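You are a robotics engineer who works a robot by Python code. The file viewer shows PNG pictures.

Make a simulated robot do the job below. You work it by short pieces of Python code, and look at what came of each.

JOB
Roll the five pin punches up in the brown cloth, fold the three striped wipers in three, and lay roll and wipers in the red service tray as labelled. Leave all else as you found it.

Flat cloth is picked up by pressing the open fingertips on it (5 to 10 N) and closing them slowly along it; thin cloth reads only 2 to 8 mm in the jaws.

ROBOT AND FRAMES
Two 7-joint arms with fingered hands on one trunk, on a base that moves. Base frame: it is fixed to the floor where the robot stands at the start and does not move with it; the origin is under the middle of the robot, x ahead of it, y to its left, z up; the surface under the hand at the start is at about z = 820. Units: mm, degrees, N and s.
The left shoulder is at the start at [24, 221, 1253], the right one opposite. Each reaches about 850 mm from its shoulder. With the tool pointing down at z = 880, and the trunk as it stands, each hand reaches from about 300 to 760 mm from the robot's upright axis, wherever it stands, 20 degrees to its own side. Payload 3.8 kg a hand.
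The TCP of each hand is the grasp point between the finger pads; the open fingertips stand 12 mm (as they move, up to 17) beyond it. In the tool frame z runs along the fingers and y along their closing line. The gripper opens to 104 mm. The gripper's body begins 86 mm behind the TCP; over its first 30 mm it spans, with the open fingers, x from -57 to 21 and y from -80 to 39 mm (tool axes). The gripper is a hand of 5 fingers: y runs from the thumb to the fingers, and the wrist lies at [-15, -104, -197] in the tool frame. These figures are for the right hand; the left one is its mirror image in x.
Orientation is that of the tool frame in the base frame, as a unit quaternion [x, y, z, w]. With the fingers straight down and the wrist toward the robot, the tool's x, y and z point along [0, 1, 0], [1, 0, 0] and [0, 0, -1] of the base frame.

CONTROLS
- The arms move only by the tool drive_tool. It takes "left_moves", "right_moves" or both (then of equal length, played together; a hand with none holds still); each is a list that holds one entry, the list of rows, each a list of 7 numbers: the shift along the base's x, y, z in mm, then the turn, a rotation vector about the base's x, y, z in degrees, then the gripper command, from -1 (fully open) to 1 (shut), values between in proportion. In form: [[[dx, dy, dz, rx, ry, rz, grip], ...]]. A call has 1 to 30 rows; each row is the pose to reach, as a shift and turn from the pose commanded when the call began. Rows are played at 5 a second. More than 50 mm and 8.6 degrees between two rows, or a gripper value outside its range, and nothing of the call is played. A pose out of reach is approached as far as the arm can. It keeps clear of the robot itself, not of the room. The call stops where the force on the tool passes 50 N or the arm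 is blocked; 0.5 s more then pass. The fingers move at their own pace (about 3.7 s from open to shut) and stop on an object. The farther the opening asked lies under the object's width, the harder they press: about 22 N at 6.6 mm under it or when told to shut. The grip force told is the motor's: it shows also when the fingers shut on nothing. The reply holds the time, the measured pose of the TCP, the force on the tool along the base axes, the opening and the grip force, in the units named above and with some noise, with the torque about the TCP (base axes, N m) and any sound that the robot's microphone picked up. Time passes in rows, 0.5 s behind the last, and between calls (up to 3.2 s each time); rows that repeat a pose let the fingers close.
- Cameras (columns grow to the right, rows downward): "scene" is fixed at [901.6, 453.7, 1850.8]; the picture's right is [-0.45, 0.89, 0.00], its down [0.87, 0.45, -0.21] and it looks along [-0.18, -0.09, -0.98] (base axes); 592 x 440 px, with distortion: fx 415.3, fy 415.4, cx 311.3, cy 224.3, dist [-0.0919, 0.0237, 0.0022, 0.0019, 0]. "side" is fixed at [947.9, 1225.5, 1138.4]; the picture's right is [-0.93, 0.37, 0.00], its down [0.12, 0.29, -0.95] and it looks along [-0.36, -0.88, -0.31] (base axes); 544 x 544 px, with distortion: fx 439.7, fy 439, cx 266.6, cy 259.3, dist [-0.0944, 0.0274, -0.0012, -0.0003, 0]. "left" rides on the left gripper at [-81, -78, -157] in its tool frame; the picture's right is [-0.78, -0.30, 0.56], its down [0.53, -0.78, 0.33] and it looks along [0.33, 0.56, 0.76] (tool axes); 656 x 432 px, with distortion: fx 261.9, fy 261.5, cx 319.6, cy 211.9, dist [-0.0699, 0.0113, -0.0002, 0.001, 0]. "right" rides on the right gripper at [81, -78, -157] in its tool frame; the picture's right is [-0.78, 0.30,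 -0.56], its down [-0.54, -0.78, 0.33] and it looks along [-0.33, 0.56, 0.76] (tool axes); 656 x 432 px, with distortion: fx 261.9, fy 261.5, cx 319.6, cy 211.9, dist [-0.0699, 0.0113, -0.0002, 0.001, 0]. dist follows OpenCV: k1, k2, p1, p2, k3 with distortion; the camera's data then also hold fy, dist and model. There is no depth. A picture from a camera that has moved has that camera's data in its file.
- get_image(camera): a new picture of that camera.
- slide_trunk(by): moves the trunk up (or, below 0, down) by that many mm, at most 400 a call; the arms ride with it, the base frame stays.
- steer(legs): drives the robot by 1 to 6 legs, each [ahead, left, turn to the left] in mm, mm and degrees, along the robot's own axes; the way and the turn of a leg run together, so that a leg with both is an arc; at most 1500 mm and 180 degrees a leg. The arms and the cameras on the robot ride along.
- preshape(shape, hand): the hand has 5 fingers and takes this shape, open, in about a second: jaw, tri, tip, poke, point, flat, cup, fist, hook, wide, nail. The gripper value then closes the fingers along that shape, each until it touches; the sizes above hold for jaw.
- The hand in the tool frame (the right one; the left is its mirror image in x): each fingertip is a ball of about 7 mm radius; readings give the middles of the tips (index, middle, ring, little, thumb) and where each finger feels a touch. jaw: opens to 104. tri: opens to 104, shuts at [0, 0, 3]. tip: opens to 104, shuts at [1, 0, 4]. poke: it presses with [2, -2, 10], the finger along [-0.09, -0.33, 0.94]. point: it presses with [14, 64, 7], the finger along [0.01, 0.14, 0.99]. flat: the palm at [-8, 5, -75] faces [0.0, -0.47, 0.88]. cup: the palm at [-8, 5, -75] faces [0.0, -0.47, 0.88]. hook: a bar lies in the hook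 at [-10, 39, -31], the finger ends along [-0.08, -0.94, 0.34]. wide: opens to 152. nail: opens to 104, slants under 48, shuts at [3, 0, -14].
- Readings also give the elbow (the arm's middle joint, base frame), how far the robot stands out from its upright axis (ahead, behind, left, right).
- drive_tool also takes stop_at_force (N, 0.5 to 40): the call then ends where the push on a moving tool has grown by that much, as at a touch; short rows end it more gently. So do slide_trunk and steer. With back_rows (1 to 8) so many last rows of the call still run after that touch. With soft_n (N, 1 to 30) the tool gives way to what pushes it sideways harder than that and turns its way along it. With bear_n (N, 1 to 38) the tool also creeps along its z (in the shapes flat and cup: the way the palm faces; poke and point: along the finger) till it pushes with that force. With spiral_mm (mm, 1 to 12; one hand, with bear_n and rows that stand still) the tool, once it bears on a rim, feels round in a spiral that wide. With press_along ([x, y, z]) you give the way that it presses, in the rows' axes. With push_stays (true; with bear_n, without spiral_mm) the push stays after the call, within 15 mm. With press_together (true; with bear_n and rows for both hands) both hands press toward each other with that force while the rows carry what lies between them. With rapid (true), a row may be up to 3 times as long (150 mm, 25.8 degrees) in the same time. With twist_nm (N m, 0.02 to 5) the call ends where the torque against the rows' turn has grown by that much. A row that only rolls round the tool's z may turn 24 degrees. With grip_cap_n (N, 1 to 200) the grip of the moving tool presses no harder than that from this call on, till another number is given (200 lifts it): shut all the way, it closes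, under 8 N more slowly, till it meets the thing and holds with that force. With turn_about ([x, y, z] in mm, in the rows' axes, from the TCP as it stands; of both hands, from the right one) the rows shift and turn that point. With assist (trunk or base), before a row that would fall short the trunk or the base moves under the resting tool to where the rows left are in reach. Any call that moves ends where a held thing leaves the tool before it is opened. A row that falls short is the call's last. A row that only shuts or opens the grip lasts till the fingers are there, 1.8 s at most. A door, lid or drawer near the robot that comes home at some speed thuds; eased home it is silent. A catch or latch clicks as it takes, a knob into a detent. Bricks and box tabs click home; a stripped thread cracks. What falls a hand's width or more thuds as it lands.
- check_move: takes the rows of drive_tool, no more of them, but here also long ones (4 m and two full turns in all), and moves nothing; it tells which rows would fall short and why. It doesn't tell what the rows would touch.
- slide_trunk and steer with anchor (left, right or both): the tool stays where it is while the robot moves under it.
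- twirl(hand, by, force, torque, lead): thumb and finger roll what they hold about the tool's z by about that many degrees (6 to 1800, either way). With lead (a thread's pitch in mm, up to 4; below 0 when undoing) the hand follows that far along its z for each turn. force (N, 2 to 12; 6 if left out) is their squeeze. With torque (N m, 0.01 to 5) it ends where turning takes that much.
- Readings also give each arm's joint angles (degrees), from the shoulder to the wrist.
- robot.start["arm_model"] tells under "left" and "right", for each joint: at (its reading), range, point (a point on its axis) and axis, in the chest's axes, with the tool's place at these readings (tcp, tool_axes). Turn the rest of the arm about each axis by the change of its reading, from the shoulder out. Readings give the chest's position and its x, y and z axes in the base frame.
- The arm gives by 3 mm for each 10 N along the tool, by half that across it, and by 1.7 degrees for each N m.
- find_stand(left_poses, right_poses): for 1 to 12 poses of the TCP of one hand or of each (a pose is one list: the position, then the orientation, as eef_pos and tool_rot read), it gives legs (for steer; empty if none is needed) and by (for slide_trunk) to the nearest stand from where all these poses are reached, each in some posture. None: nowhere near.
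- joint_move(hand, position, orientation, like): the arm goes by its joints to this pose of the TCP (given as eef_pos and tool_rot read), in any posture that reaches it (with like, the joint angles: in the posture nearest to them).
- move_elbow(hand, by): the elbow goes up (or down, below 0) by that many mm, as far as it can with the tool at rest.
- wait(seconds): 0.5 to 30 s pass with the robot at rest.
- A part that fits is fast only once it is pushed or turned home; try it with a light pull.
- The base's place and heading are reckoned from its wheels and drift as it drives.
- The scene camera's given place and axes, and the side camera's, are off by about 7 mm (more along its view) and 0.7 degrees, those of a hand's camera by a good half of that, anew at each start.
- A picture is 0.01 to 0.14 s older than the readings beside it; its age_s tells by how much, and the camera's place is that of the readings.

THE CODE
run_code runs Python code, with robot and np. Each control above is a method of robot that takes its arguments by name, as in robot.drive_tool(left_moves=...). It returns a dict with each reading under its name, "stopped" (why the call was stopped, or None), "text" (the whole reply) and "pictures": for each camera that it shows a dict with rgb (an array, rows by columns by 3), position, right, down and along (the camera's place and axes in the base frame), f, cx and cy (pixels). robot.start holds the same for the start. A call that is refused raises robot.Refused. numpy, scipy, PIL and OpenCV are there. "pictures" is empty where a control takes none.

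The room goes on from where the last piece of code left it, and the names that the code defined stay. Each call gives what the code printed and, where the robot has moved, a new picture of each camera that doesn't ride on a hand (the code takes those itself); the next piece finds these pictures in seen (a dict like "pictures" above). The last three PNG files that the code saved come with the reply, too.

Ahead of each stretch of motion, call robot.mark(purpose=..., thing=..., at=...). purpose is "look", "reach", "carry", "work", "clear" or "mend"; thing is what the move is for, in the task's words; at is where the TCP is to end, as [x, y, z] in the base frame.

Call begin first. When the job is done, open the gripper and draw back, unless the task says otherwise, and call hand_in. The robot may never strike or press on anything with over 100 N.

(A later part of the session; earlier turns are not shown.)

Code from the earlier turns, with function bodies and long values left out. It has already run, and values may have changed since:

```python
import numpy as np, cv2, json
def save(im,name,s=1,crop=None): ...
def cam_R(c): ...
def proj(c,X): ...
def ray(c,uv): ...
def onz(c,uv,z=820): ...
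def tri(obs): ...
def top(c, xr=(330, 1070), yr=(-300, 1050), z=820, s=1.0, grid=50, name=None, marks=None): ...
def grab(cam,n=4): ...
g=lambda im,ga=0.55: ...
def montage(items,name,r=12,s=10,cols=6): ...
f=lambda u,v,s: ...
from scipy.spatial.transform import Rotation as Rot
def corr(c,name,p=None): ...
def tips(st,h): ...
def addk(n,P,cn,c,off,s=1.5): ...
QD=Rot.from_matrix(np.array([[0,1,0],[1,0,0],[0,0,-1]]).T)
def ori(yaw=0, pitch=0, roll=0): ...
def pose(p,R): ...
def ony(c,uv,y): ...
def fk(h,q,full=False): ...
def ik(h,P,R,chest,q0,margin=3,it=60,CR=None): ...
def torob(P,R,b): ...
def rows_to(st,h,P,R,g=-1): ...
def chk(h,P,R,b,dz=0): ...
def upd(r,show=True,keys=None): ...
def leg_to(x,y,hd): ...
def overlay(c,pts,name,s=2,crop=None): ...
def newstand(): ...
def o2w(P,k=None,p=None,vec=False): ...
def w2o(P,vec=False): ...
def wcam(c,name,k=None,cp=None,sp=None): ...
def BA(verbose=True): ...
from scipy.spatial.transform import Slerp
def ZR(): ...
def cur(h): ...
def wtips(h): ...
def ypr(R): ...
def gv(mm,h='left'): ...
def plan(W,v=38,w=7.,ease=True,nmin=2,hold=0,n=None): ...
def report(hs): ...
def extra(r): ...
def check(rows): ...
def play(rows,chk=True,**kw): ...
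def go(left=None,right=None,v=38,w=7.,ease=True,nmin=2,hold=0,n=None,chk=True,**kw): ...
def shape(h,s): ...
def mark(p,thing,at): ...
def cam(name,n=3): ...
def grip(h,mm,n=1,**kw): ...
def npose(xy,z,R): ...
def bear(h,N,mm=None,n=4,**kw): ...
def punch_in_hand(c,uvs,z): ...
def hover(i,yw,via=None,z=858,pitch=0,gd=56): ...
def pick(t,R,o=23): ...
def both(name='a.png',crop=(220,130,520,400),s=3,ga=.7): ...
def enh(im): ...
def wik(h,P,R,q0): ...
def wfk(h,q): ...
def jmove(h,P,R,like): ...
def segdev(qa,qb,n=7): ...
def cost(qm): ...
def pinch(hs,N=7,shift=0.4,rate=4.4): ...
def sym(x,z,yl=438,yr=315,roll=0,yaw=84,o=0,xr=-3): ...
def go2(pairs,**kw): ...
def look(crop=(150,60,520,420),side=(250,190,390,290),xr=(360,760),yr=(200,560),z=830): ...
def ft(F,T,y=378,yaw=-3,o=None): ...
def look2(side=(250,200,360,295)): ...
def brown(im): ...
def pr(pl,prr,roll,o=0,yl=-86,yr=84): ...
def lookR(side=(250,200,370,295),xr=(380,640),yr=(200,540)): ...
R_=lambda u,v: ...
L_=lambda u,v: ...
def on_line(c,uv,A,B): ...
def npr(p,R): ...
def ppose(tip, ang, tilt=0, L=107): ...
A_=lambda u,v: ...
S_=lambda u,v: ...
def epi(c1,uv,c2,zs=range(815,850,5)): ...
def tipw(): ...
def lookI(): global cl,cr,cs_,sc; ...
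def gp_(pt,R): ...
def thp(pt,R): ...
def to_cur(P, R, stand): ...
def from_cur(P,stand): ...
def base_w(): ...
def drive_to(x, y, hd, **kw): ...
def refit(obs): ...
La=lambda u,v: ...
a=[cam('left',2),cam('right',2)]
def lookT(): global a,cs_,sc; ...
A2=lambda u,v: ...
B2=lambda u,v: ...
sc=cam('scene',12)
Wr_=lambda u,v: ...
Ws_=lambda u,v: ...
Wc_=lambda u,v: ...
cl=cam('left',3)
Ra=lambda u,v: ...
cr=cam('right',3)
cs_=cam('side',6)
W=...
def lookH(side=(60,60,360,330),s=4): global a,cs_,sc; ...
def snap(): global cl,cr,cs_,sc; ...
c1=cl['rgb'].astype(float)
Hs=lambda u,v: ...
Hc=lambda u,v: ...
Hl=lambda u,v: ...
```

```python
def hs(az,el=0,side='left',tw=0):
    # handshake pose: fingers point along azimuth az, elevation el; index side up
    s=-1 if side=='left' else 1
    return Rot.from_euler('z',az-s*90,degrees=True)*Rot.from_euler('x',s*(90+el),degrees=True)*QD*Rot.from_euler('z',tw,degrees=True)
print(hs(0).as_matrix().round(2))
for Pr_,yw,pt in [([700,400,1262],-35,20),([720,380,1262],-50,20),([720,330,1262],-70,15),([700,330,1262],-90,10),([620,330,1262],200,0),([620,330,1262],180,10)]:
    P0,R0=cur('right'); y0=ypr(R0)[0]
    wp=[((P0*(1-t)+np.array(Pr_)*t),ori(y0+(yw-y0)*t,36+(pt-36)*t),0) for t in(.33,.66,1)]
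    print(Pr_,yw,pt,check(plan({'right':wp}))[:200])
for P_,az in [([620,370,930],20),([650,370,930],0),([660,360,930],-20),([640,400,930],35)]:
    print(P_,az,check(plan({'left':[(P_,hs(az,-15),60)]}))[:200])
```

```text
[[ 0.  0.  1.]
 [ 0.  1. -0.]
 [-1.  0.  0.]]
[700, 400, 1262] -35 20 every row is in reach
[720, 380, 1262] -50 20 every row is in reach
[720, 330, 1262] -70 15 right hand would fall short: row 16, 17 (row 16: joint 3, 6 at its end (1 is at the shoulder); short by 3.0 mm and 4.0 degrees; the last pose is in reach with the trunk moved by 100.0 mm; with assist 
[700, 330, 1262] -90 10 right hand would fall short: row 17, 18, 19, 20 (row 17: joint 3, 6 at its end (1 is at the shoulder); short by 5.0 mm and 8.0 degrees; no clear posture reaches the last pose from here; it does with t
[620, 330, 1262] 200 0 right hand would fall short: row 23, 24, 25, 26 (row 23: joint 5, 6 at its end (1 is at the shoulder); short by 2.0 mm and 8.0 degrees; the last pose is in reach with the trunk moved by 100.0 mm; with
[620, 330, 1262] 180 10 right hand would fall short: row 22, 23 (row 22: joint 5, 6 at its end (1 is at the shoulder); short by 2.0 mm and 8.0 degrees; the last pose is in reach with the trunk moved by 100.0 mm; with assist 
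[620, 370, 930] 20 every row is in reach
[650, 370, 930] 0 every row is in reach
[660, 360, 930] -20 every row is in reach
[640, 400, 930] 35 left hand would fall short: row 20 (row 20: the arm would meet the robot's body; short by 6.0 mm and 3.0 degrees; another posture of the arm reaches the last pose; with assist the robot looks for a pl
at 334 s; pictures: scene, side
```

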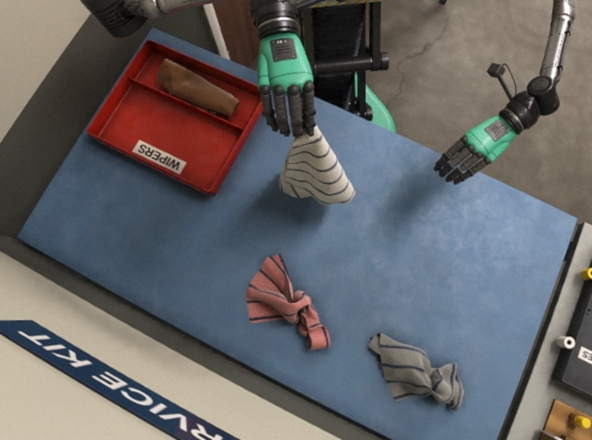

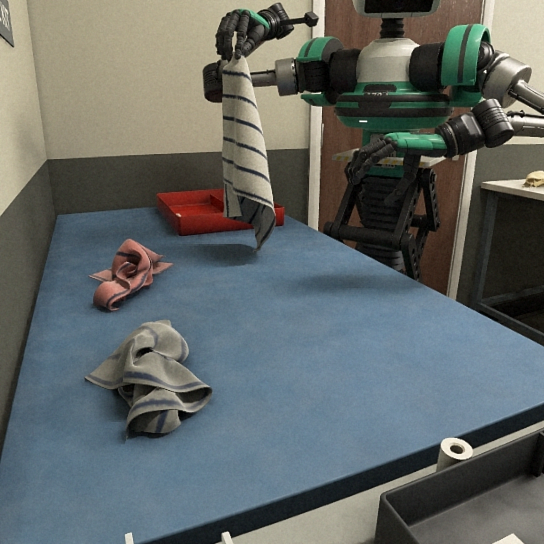

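```python
mark('reach','white striped wiper',[600,370,950])
W={'right':[([665,333,1262],ori(12,31),0),([692,358,1264],ori(-22,25),0),([715,378,1258],ori(-48,20),0),([718,380,1243],ori(-50,20),0)],
   'left':[([500,540,990],Slerp([0,1],Rot.concatenate([ori(-28,30),hs(-12,-12)]))(.33),60),([525,480,975],Slerp([0,1],Rot.concatenate([ori(-28,30),hs(-12,-12)]))(.66),60),([555,420,955],hs(-12,-12),60),([565,405,950],hs(-12,-12),60)]}
go(**W,v=22,w=5,hold=4)
def lookH(side=(150,20,350,290),s=5,sce=(230,110,400,260)):
    global cl,cr,sc,cs_
    snap()
    save(g(cl['rgb'],.75),'a.png',2.5)
    save(g(sc['rgb'],.7),'b.png',7,crop=sce)
    save(g(cs_['rgb'],.7),'c.png',s,crop=side)
```

```text
> left_mean force: [-0.15, 0.65, 1.87]
  > right_mean force: [0.52, 0.03, -0.18]
  > left joints allow a turn about the tool's z of: [360.0, -50.0]
  > right joints allow a turn about the tool's z of: [10.0, -170.0]
left W [565.5 404.8 950.1] ypr [ 76.2   1.7 -77.8] F [0.0, 0.5, 1.9] open 59.0 gf 0.1 q [7, 20, -52, 109, 123, 50, -24] elb [ 39. 448. 971.]
right W [ 717.8  379.6 1243.3] ypr [-50.2  20.3  -0.3] F [0.6, 0.1, -0.1] open 0.0 gf 14.1 q [122, -8, -127, 40, 86, -116, 108] elb [ 474.  191. 1374.]
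at 340 s; pictures: scene, side
```

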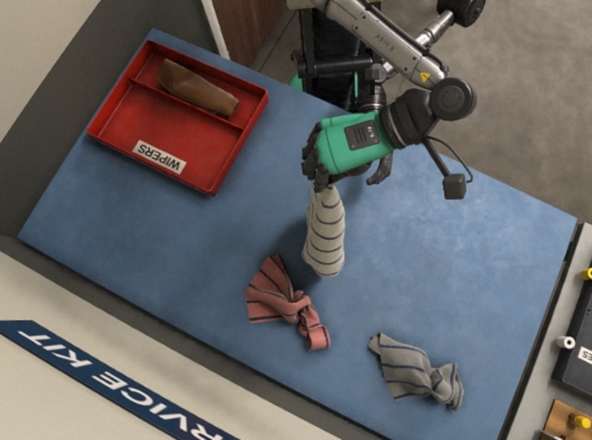

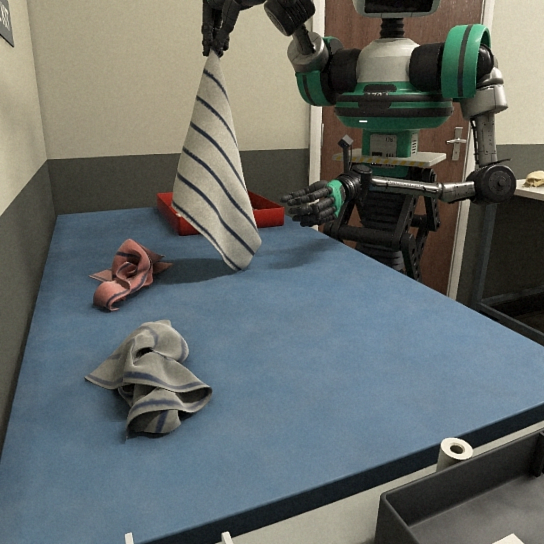

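```python
lookH()
```

```text
at 340 s; pictures: a.png, b.png, c.png
```

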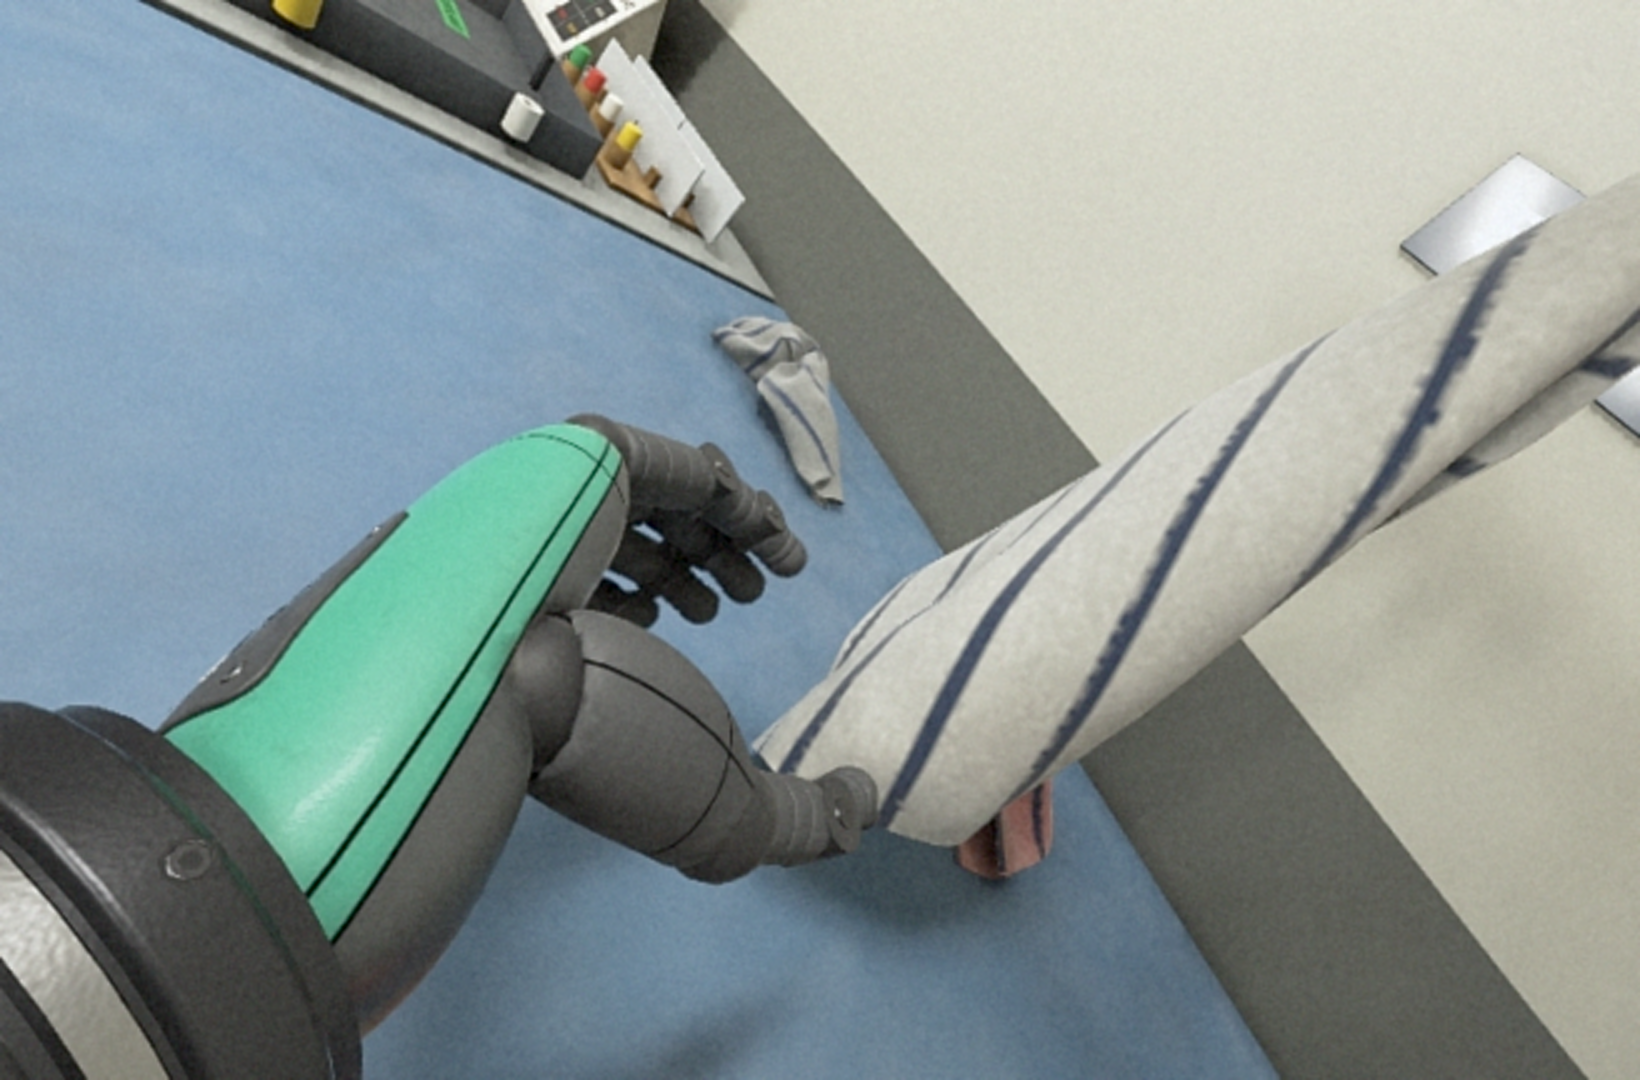

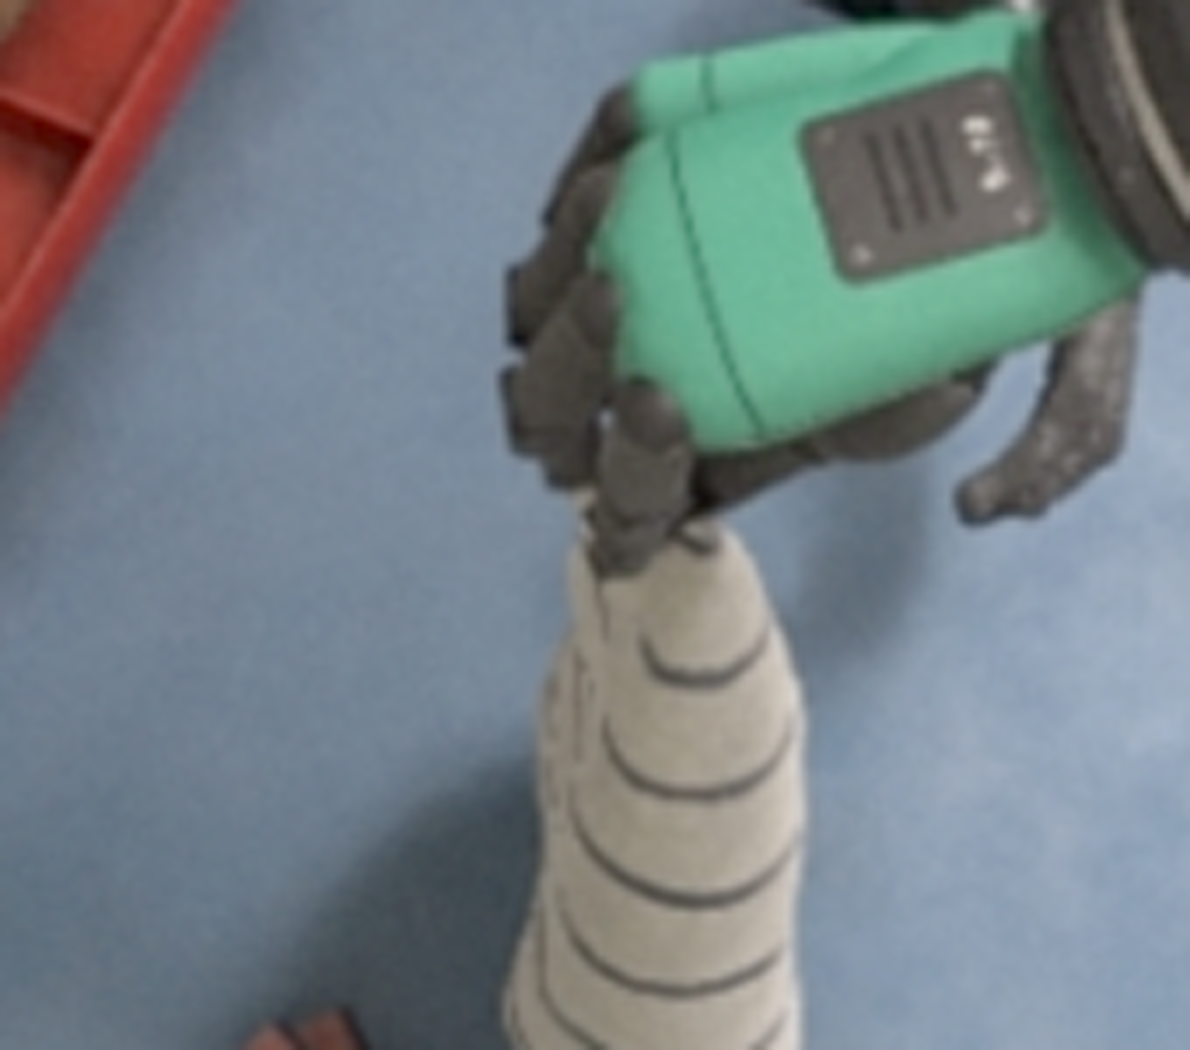

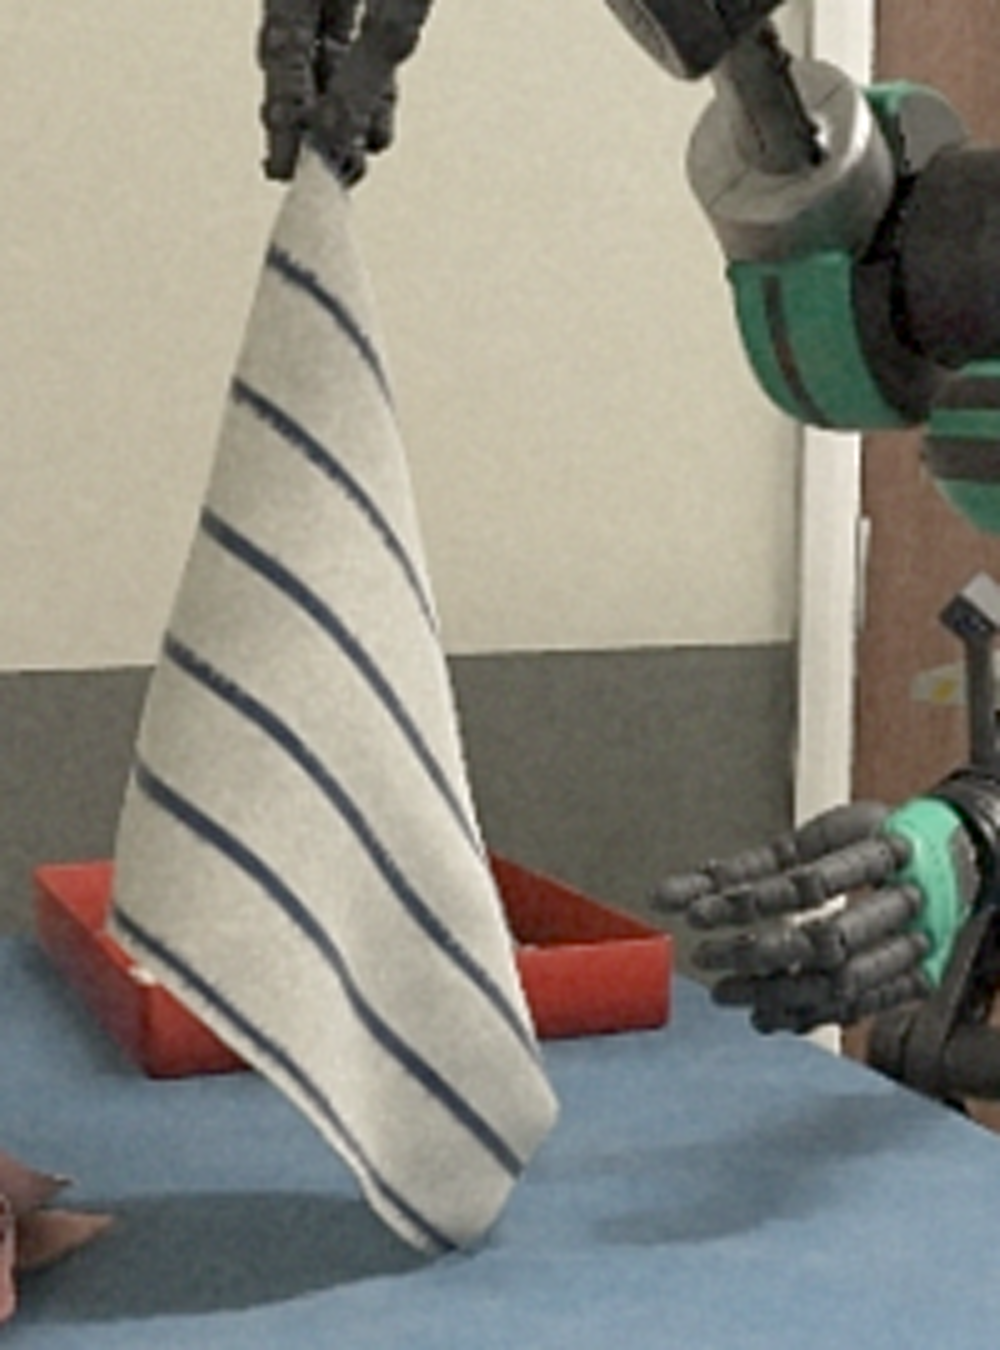

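```python
mark('carry','white striped wiper',[690,205,1243])
Sl=Slerp([0,1],Rot.concatenate([cur('left')[1],ori(-15,25)]))
W={'right':[([715,360,1262],ori(-45,20),0),([700,270,1264],ori(-28,20),0),([690,210,1256],ori(-15,20),0),([690,205,1240],ori(-15,20),0)],
   'left':[([540,450,965],Sl(.2),60),([490,560,990],Sl(.55),60),([440,680,1000],Sl(.9),60),([430,700,1000],Sl(1),60)]}
go(**W,v=26,w=6,hold=3)
```

```text
> left_mean force: [0.02, 0.2, 1.08]
  > right_mean force: [0.55, 0.07, -0.11]
  > left joints allow a turn about the tool's z of: [140.0, -10.0]
  > right joints allow a turn about the tool's z of: [90.0, -250.0]
left W [ 429.7  700.4 1000.3] ypr [-15.   25.1  -0.4] F [-0.1, 0.4, 0.9] open 59.0 gf 0.1 q [38, 77, -47, 97, 131, -34, -63] elb [ -49.  635. 1193.]
right W [ 689.9  205.7 1239.8] ypr [-14.9  19.9   0.1] F [0.5, 0.1, -0.1] open 0.0 gf 13.6 q [146, 49, -123, 121, 69, -101, 105] elb [ 521.  -98. 1411.]
at 345 s; pictures: scene, side
```

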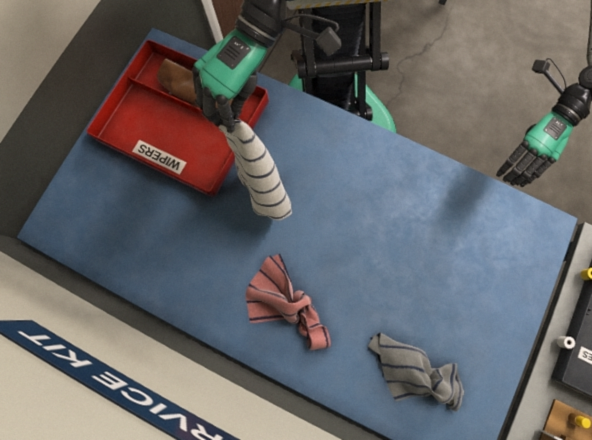

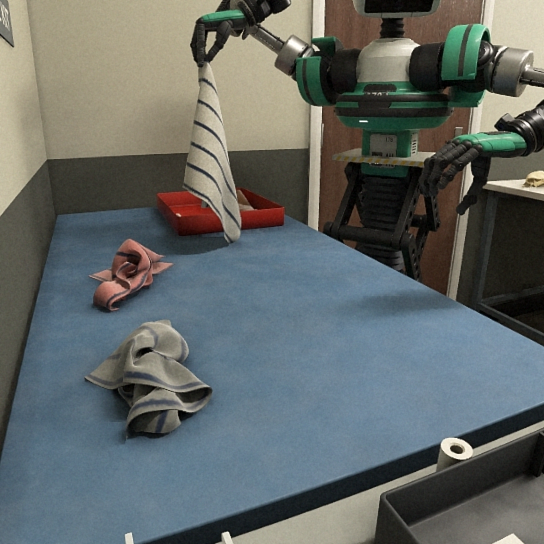

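```python
lookH(side=(130,40,330,270),sce=(180,90,350,240))
```

```text
at 347 s; pictures: a.png, b.png, c.png
```

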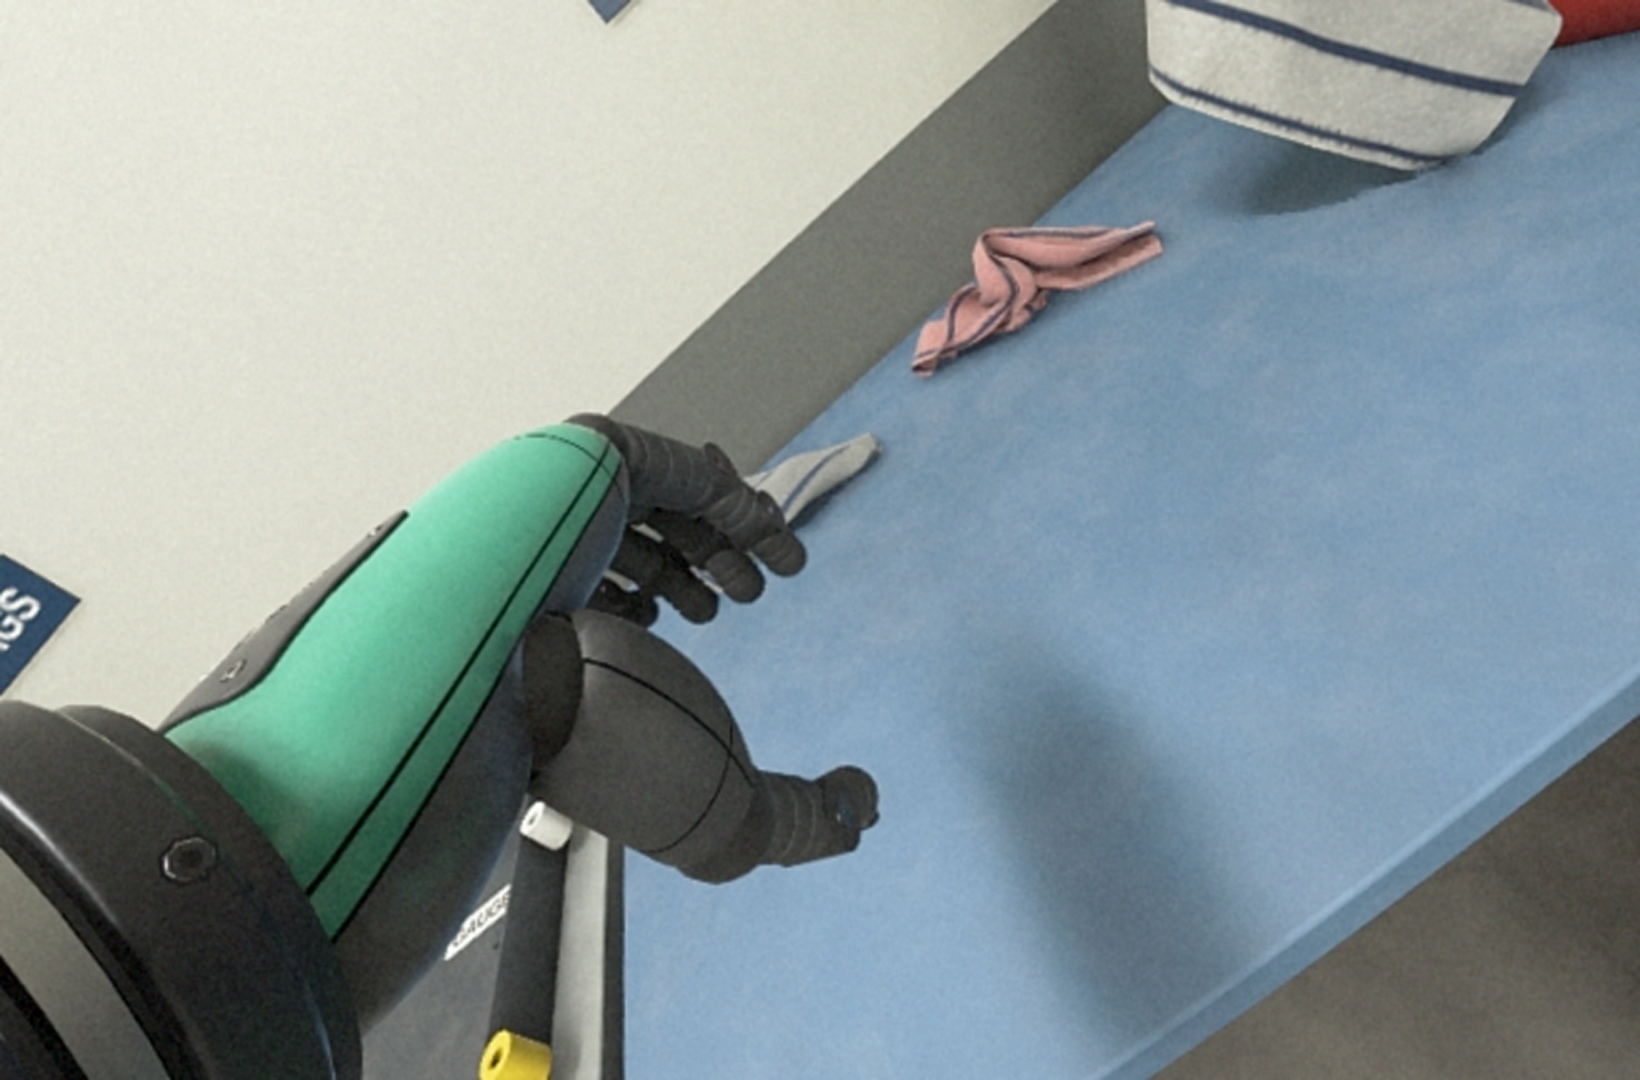

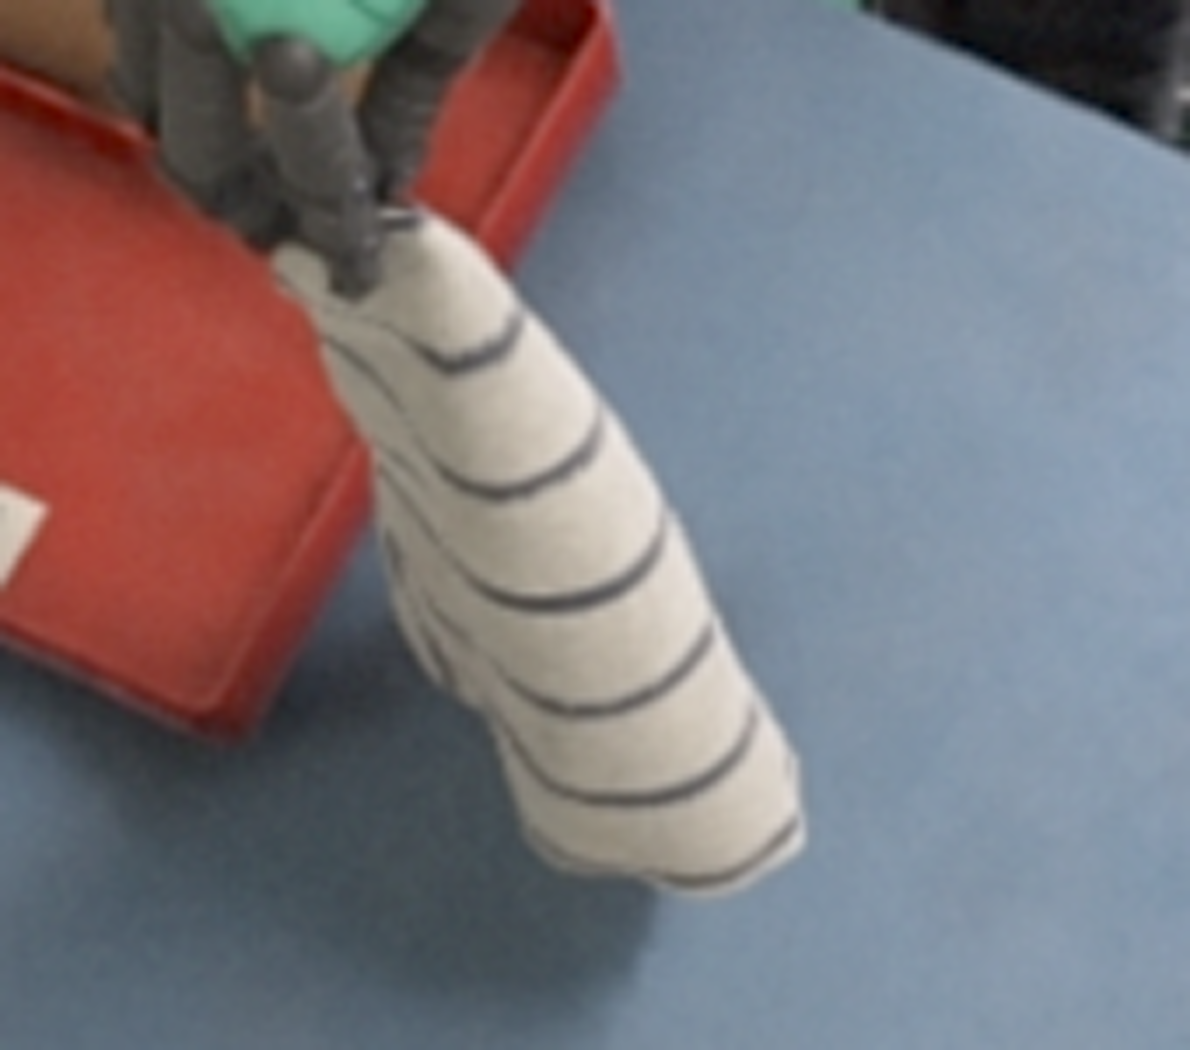

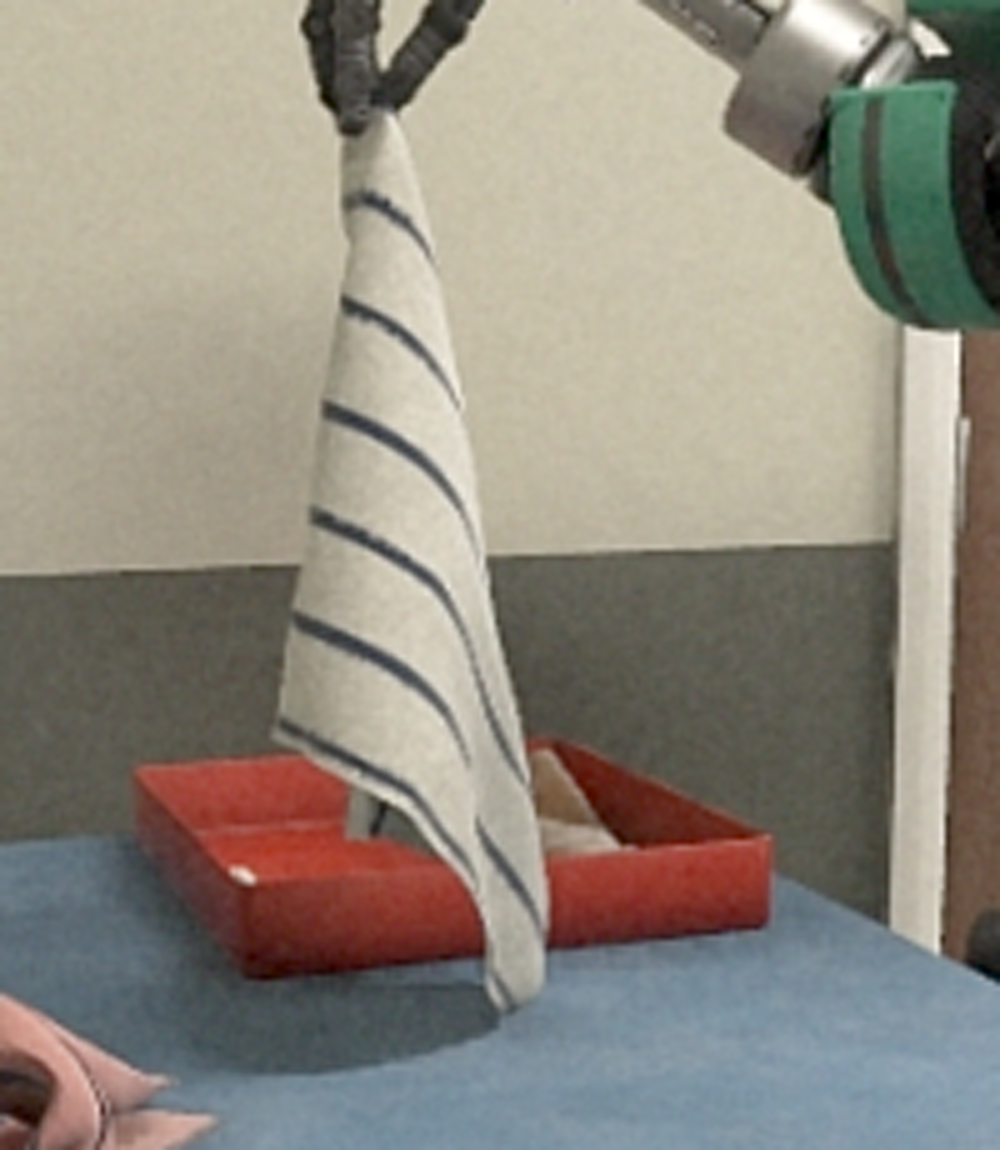

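```python
P,R=cur('right'); dd=np.array([-0.47,0.883,0])
sh=[(55,398),(160,305),(280,180),(375,75),(425,36)]
W={'right':[(np.r_[(P+s*dd)[:2],816+h],ori(-15+(90)*(s/425)**.9,20-8*s/425),0) for s,h in sh],
   'left':[([425-6*i,715+14*i,1000],ori(-18-6*i,25),60) for i in range(5)]}
mark('carry','white striped wiper',W['right'][-1][0])
rows=plan(W,v=26,w=6); print(len(rows['right']),check(rows))
play(rows)
def lookF(xr=(380,820),yr=(120,720),side=(130,130,420,340)):
    global cl,cr,sc,cs_
    cl=cam('left',2); cr=cam('right',2); sc=cam('scene',3); cs_=cam('side',3)
    save(np.hstack([g(cl['rgb'],.8),g(cr['rgb'],.8)]),'a.png',1.45)
    top(dict(sc,rgb=g(sc['rgb'],.8)),xr=xr,yr=yr,z=830,s=min(1500/(yr[1]-yr[0]),1100/(xr[1]-xr[0])),grid=20,name='b.png')
    save(g(cs_['rgb'],.7),'c.png',1400/(side[2]-side[0]),crop=side)
lookF()
```

```text
24 every row is in reach
  > left joints allow a turn about the tool's z of: [30.0, -240.0]
  > right joints allow a turn about the tool's z of: [90.0, -80.0]
right W [489.8 580.9 852. ] ypr [75.  12.  -0.1] F [0.8, 0.0, -0.1] open 0.0 gf 14.5 q [82, 4, -117, 76, 28, -30, 77] elb [ 529.  155. 1185.]
left W [401.  770.9 999.8] ypr [-42.   24.8   0.5] F [0.1, 0.2, 0.7] open 59.0 gf 0.0 q [55, 56, -44, 52, 128, -85, -90] elb [  54.  643. 1159.]
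at 352 s; pictures: scene, side, a.png, b.png, c.png
```

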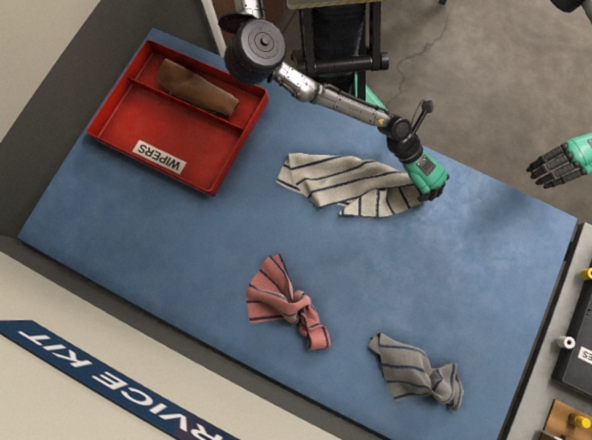

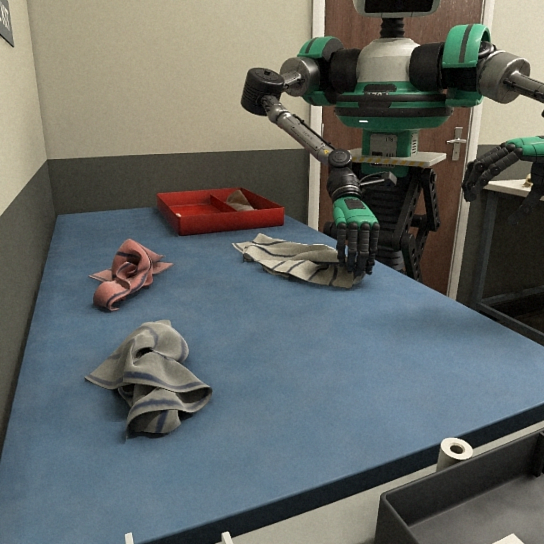

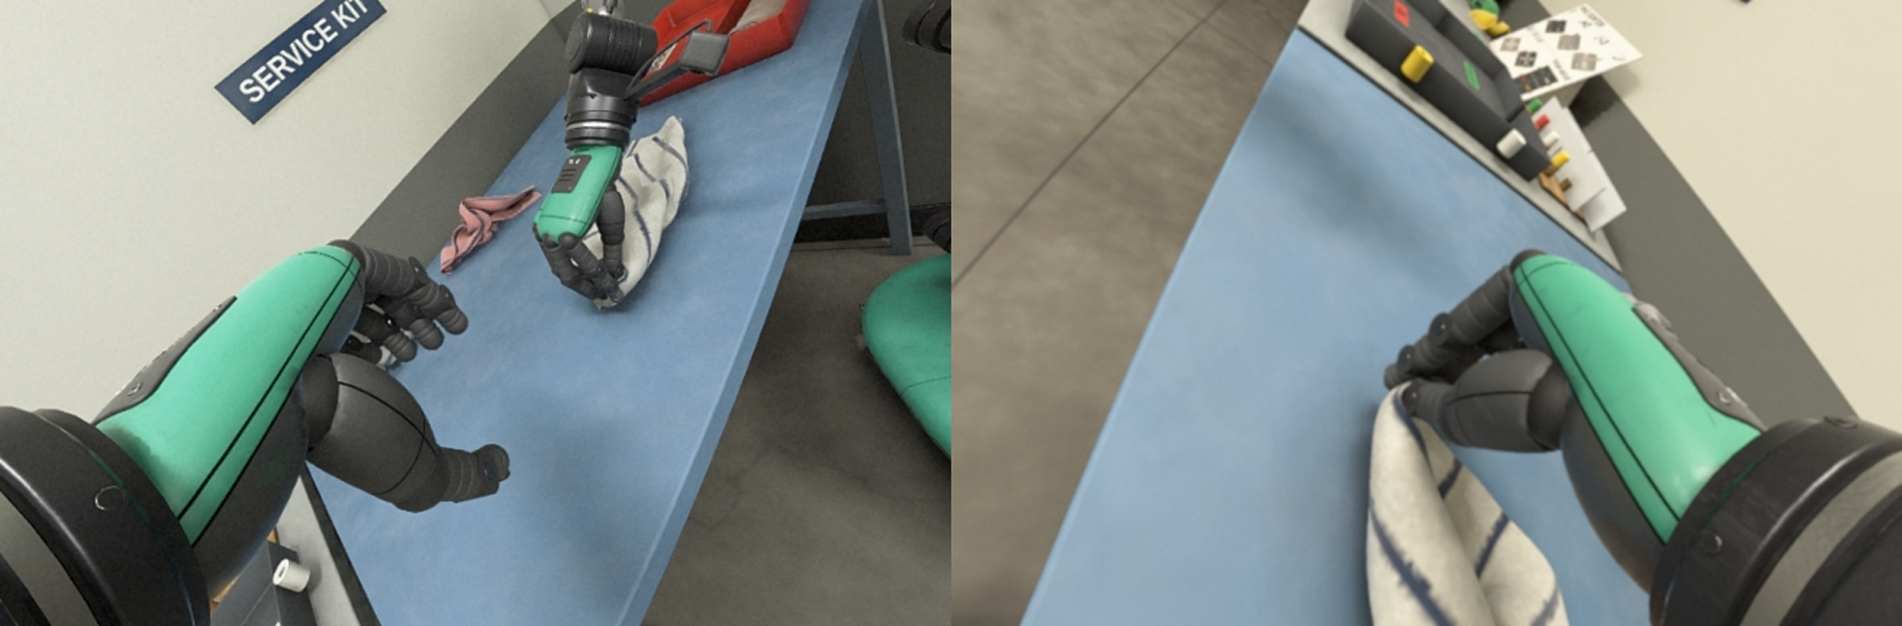

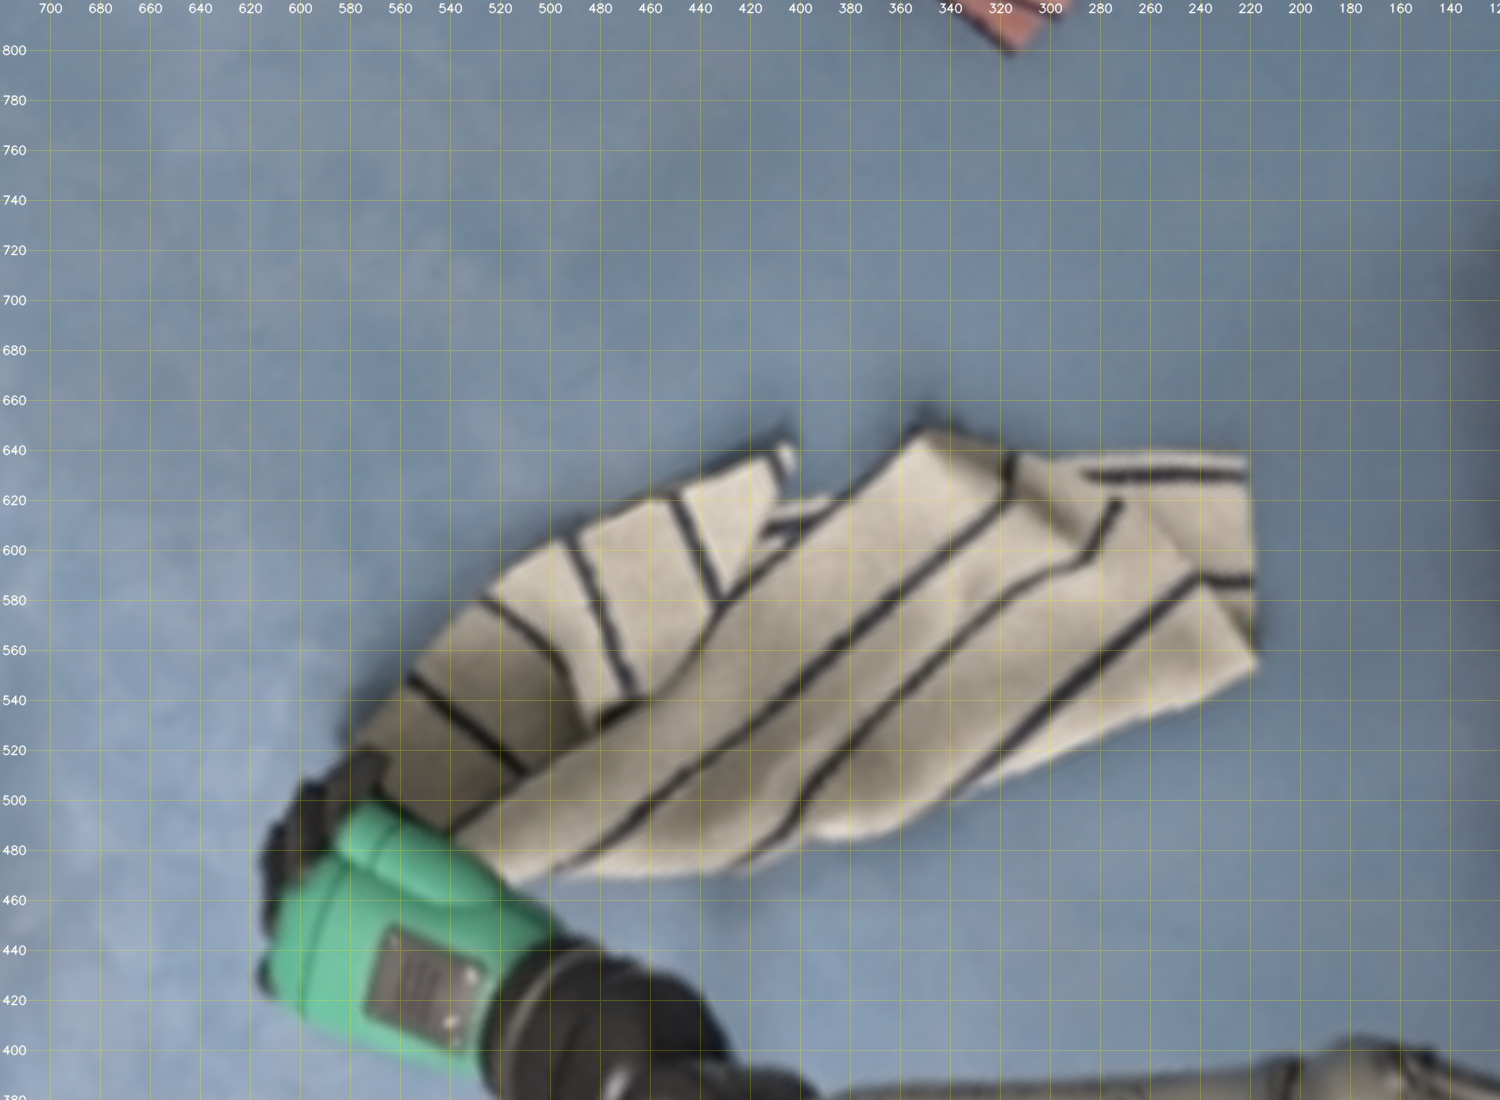

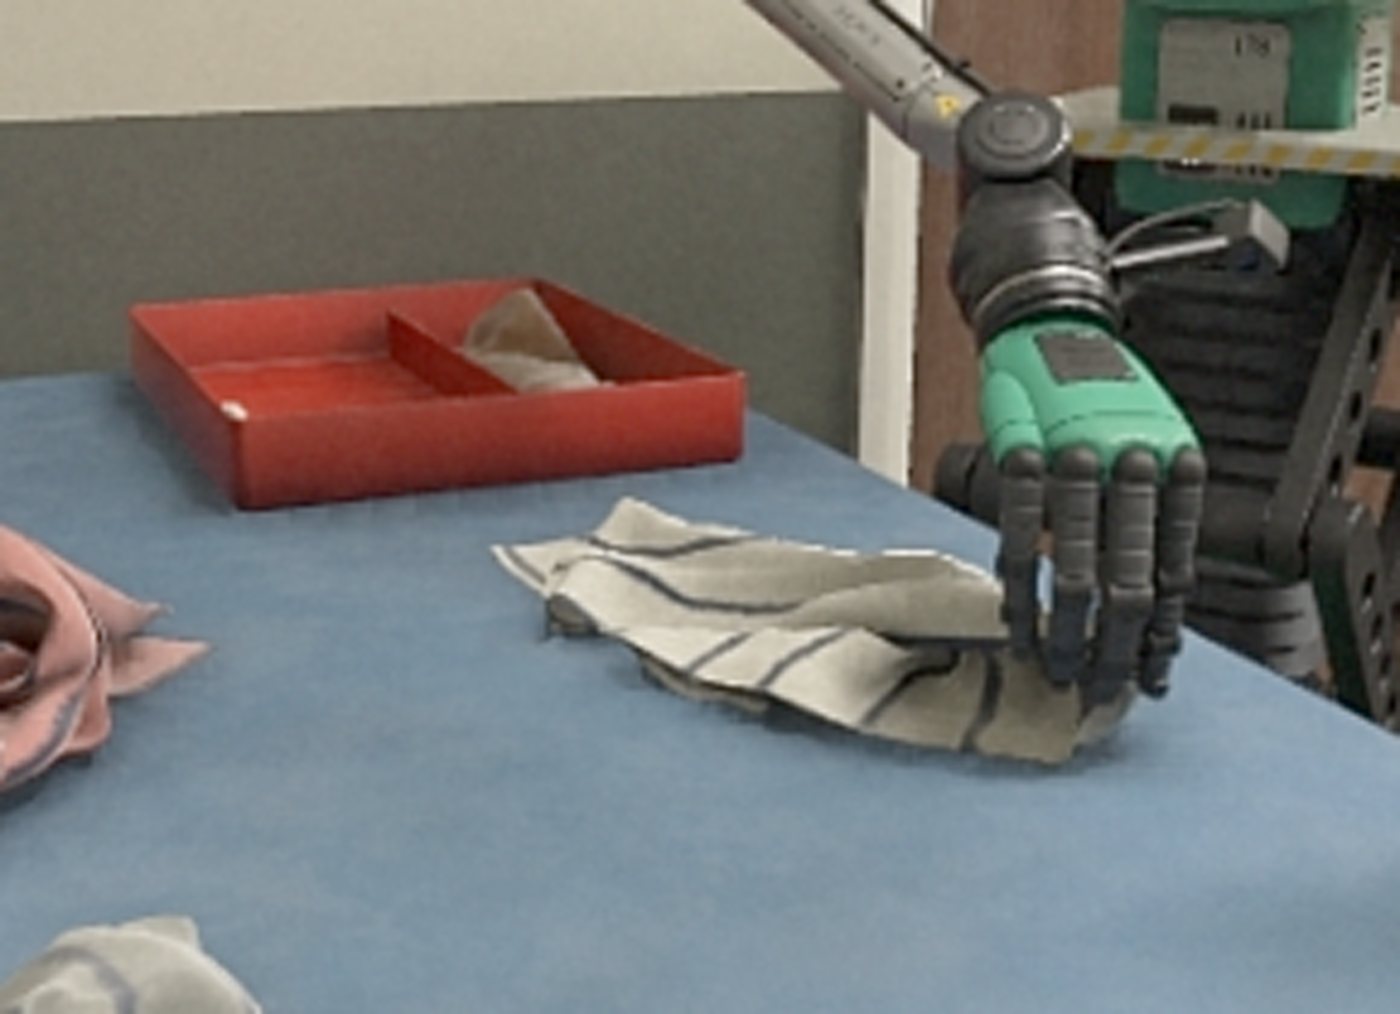

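```python
P,R=cur('right')
mark('reach','white striped wiper',[625,416,880])
go(right=[(P+[0,0,-6],R,26)],n=4,ease=False)
W={'right':[(P+[3,5,30],R,36),([560,510,905],ori(50,10),36),([622,414,888],ori(22,6),36)],
   'left':[([410,760,990],ori(-35,23),55),([440,710,950],ori(-5,16),45),([470,670,915],ori(20,10),40)]}
go(**W,v=30,hold=1)
lookF(xr=(420,720),yr=(280,680))
```

```text
> right joints allow a turn about the tool's z of: [90.0, -80.0]
right W [490.8 581.3 845.5] ypr [75.  12.1 -0.3] F [0.7, 0.0, 0.1] open 24.1 gf 0.0 q [81, 4, -117, 75, 27, -29, 77] elb [ 527.  156. 1180.]
  > left joints allow a turn about the tool's z of: [180.0, -150.0]
  > right joints allow a turn about the tool's z of: [120.0, -60.0]
left W [469.6 669.6 914.6] ypr [20.2 10.2 -0.3] F [0.3, -0.1, 0.4] open 40.3 gf 0.1 q [43, 64, -58, 107, 38, -42, 42] elb [   3.  634. 1146.]
right W [621.3 413.4 888.2] ypr [22.2  6.   0.4] F [0.4, 0.1, 0.1] open 35.6 gf 0.0 q [86, 26, -112, 98, 33, -70, 104] elb [ 577.   56. 1210.]
at 357 s; pictures: scene, side, a.png, b.png, c.png
```

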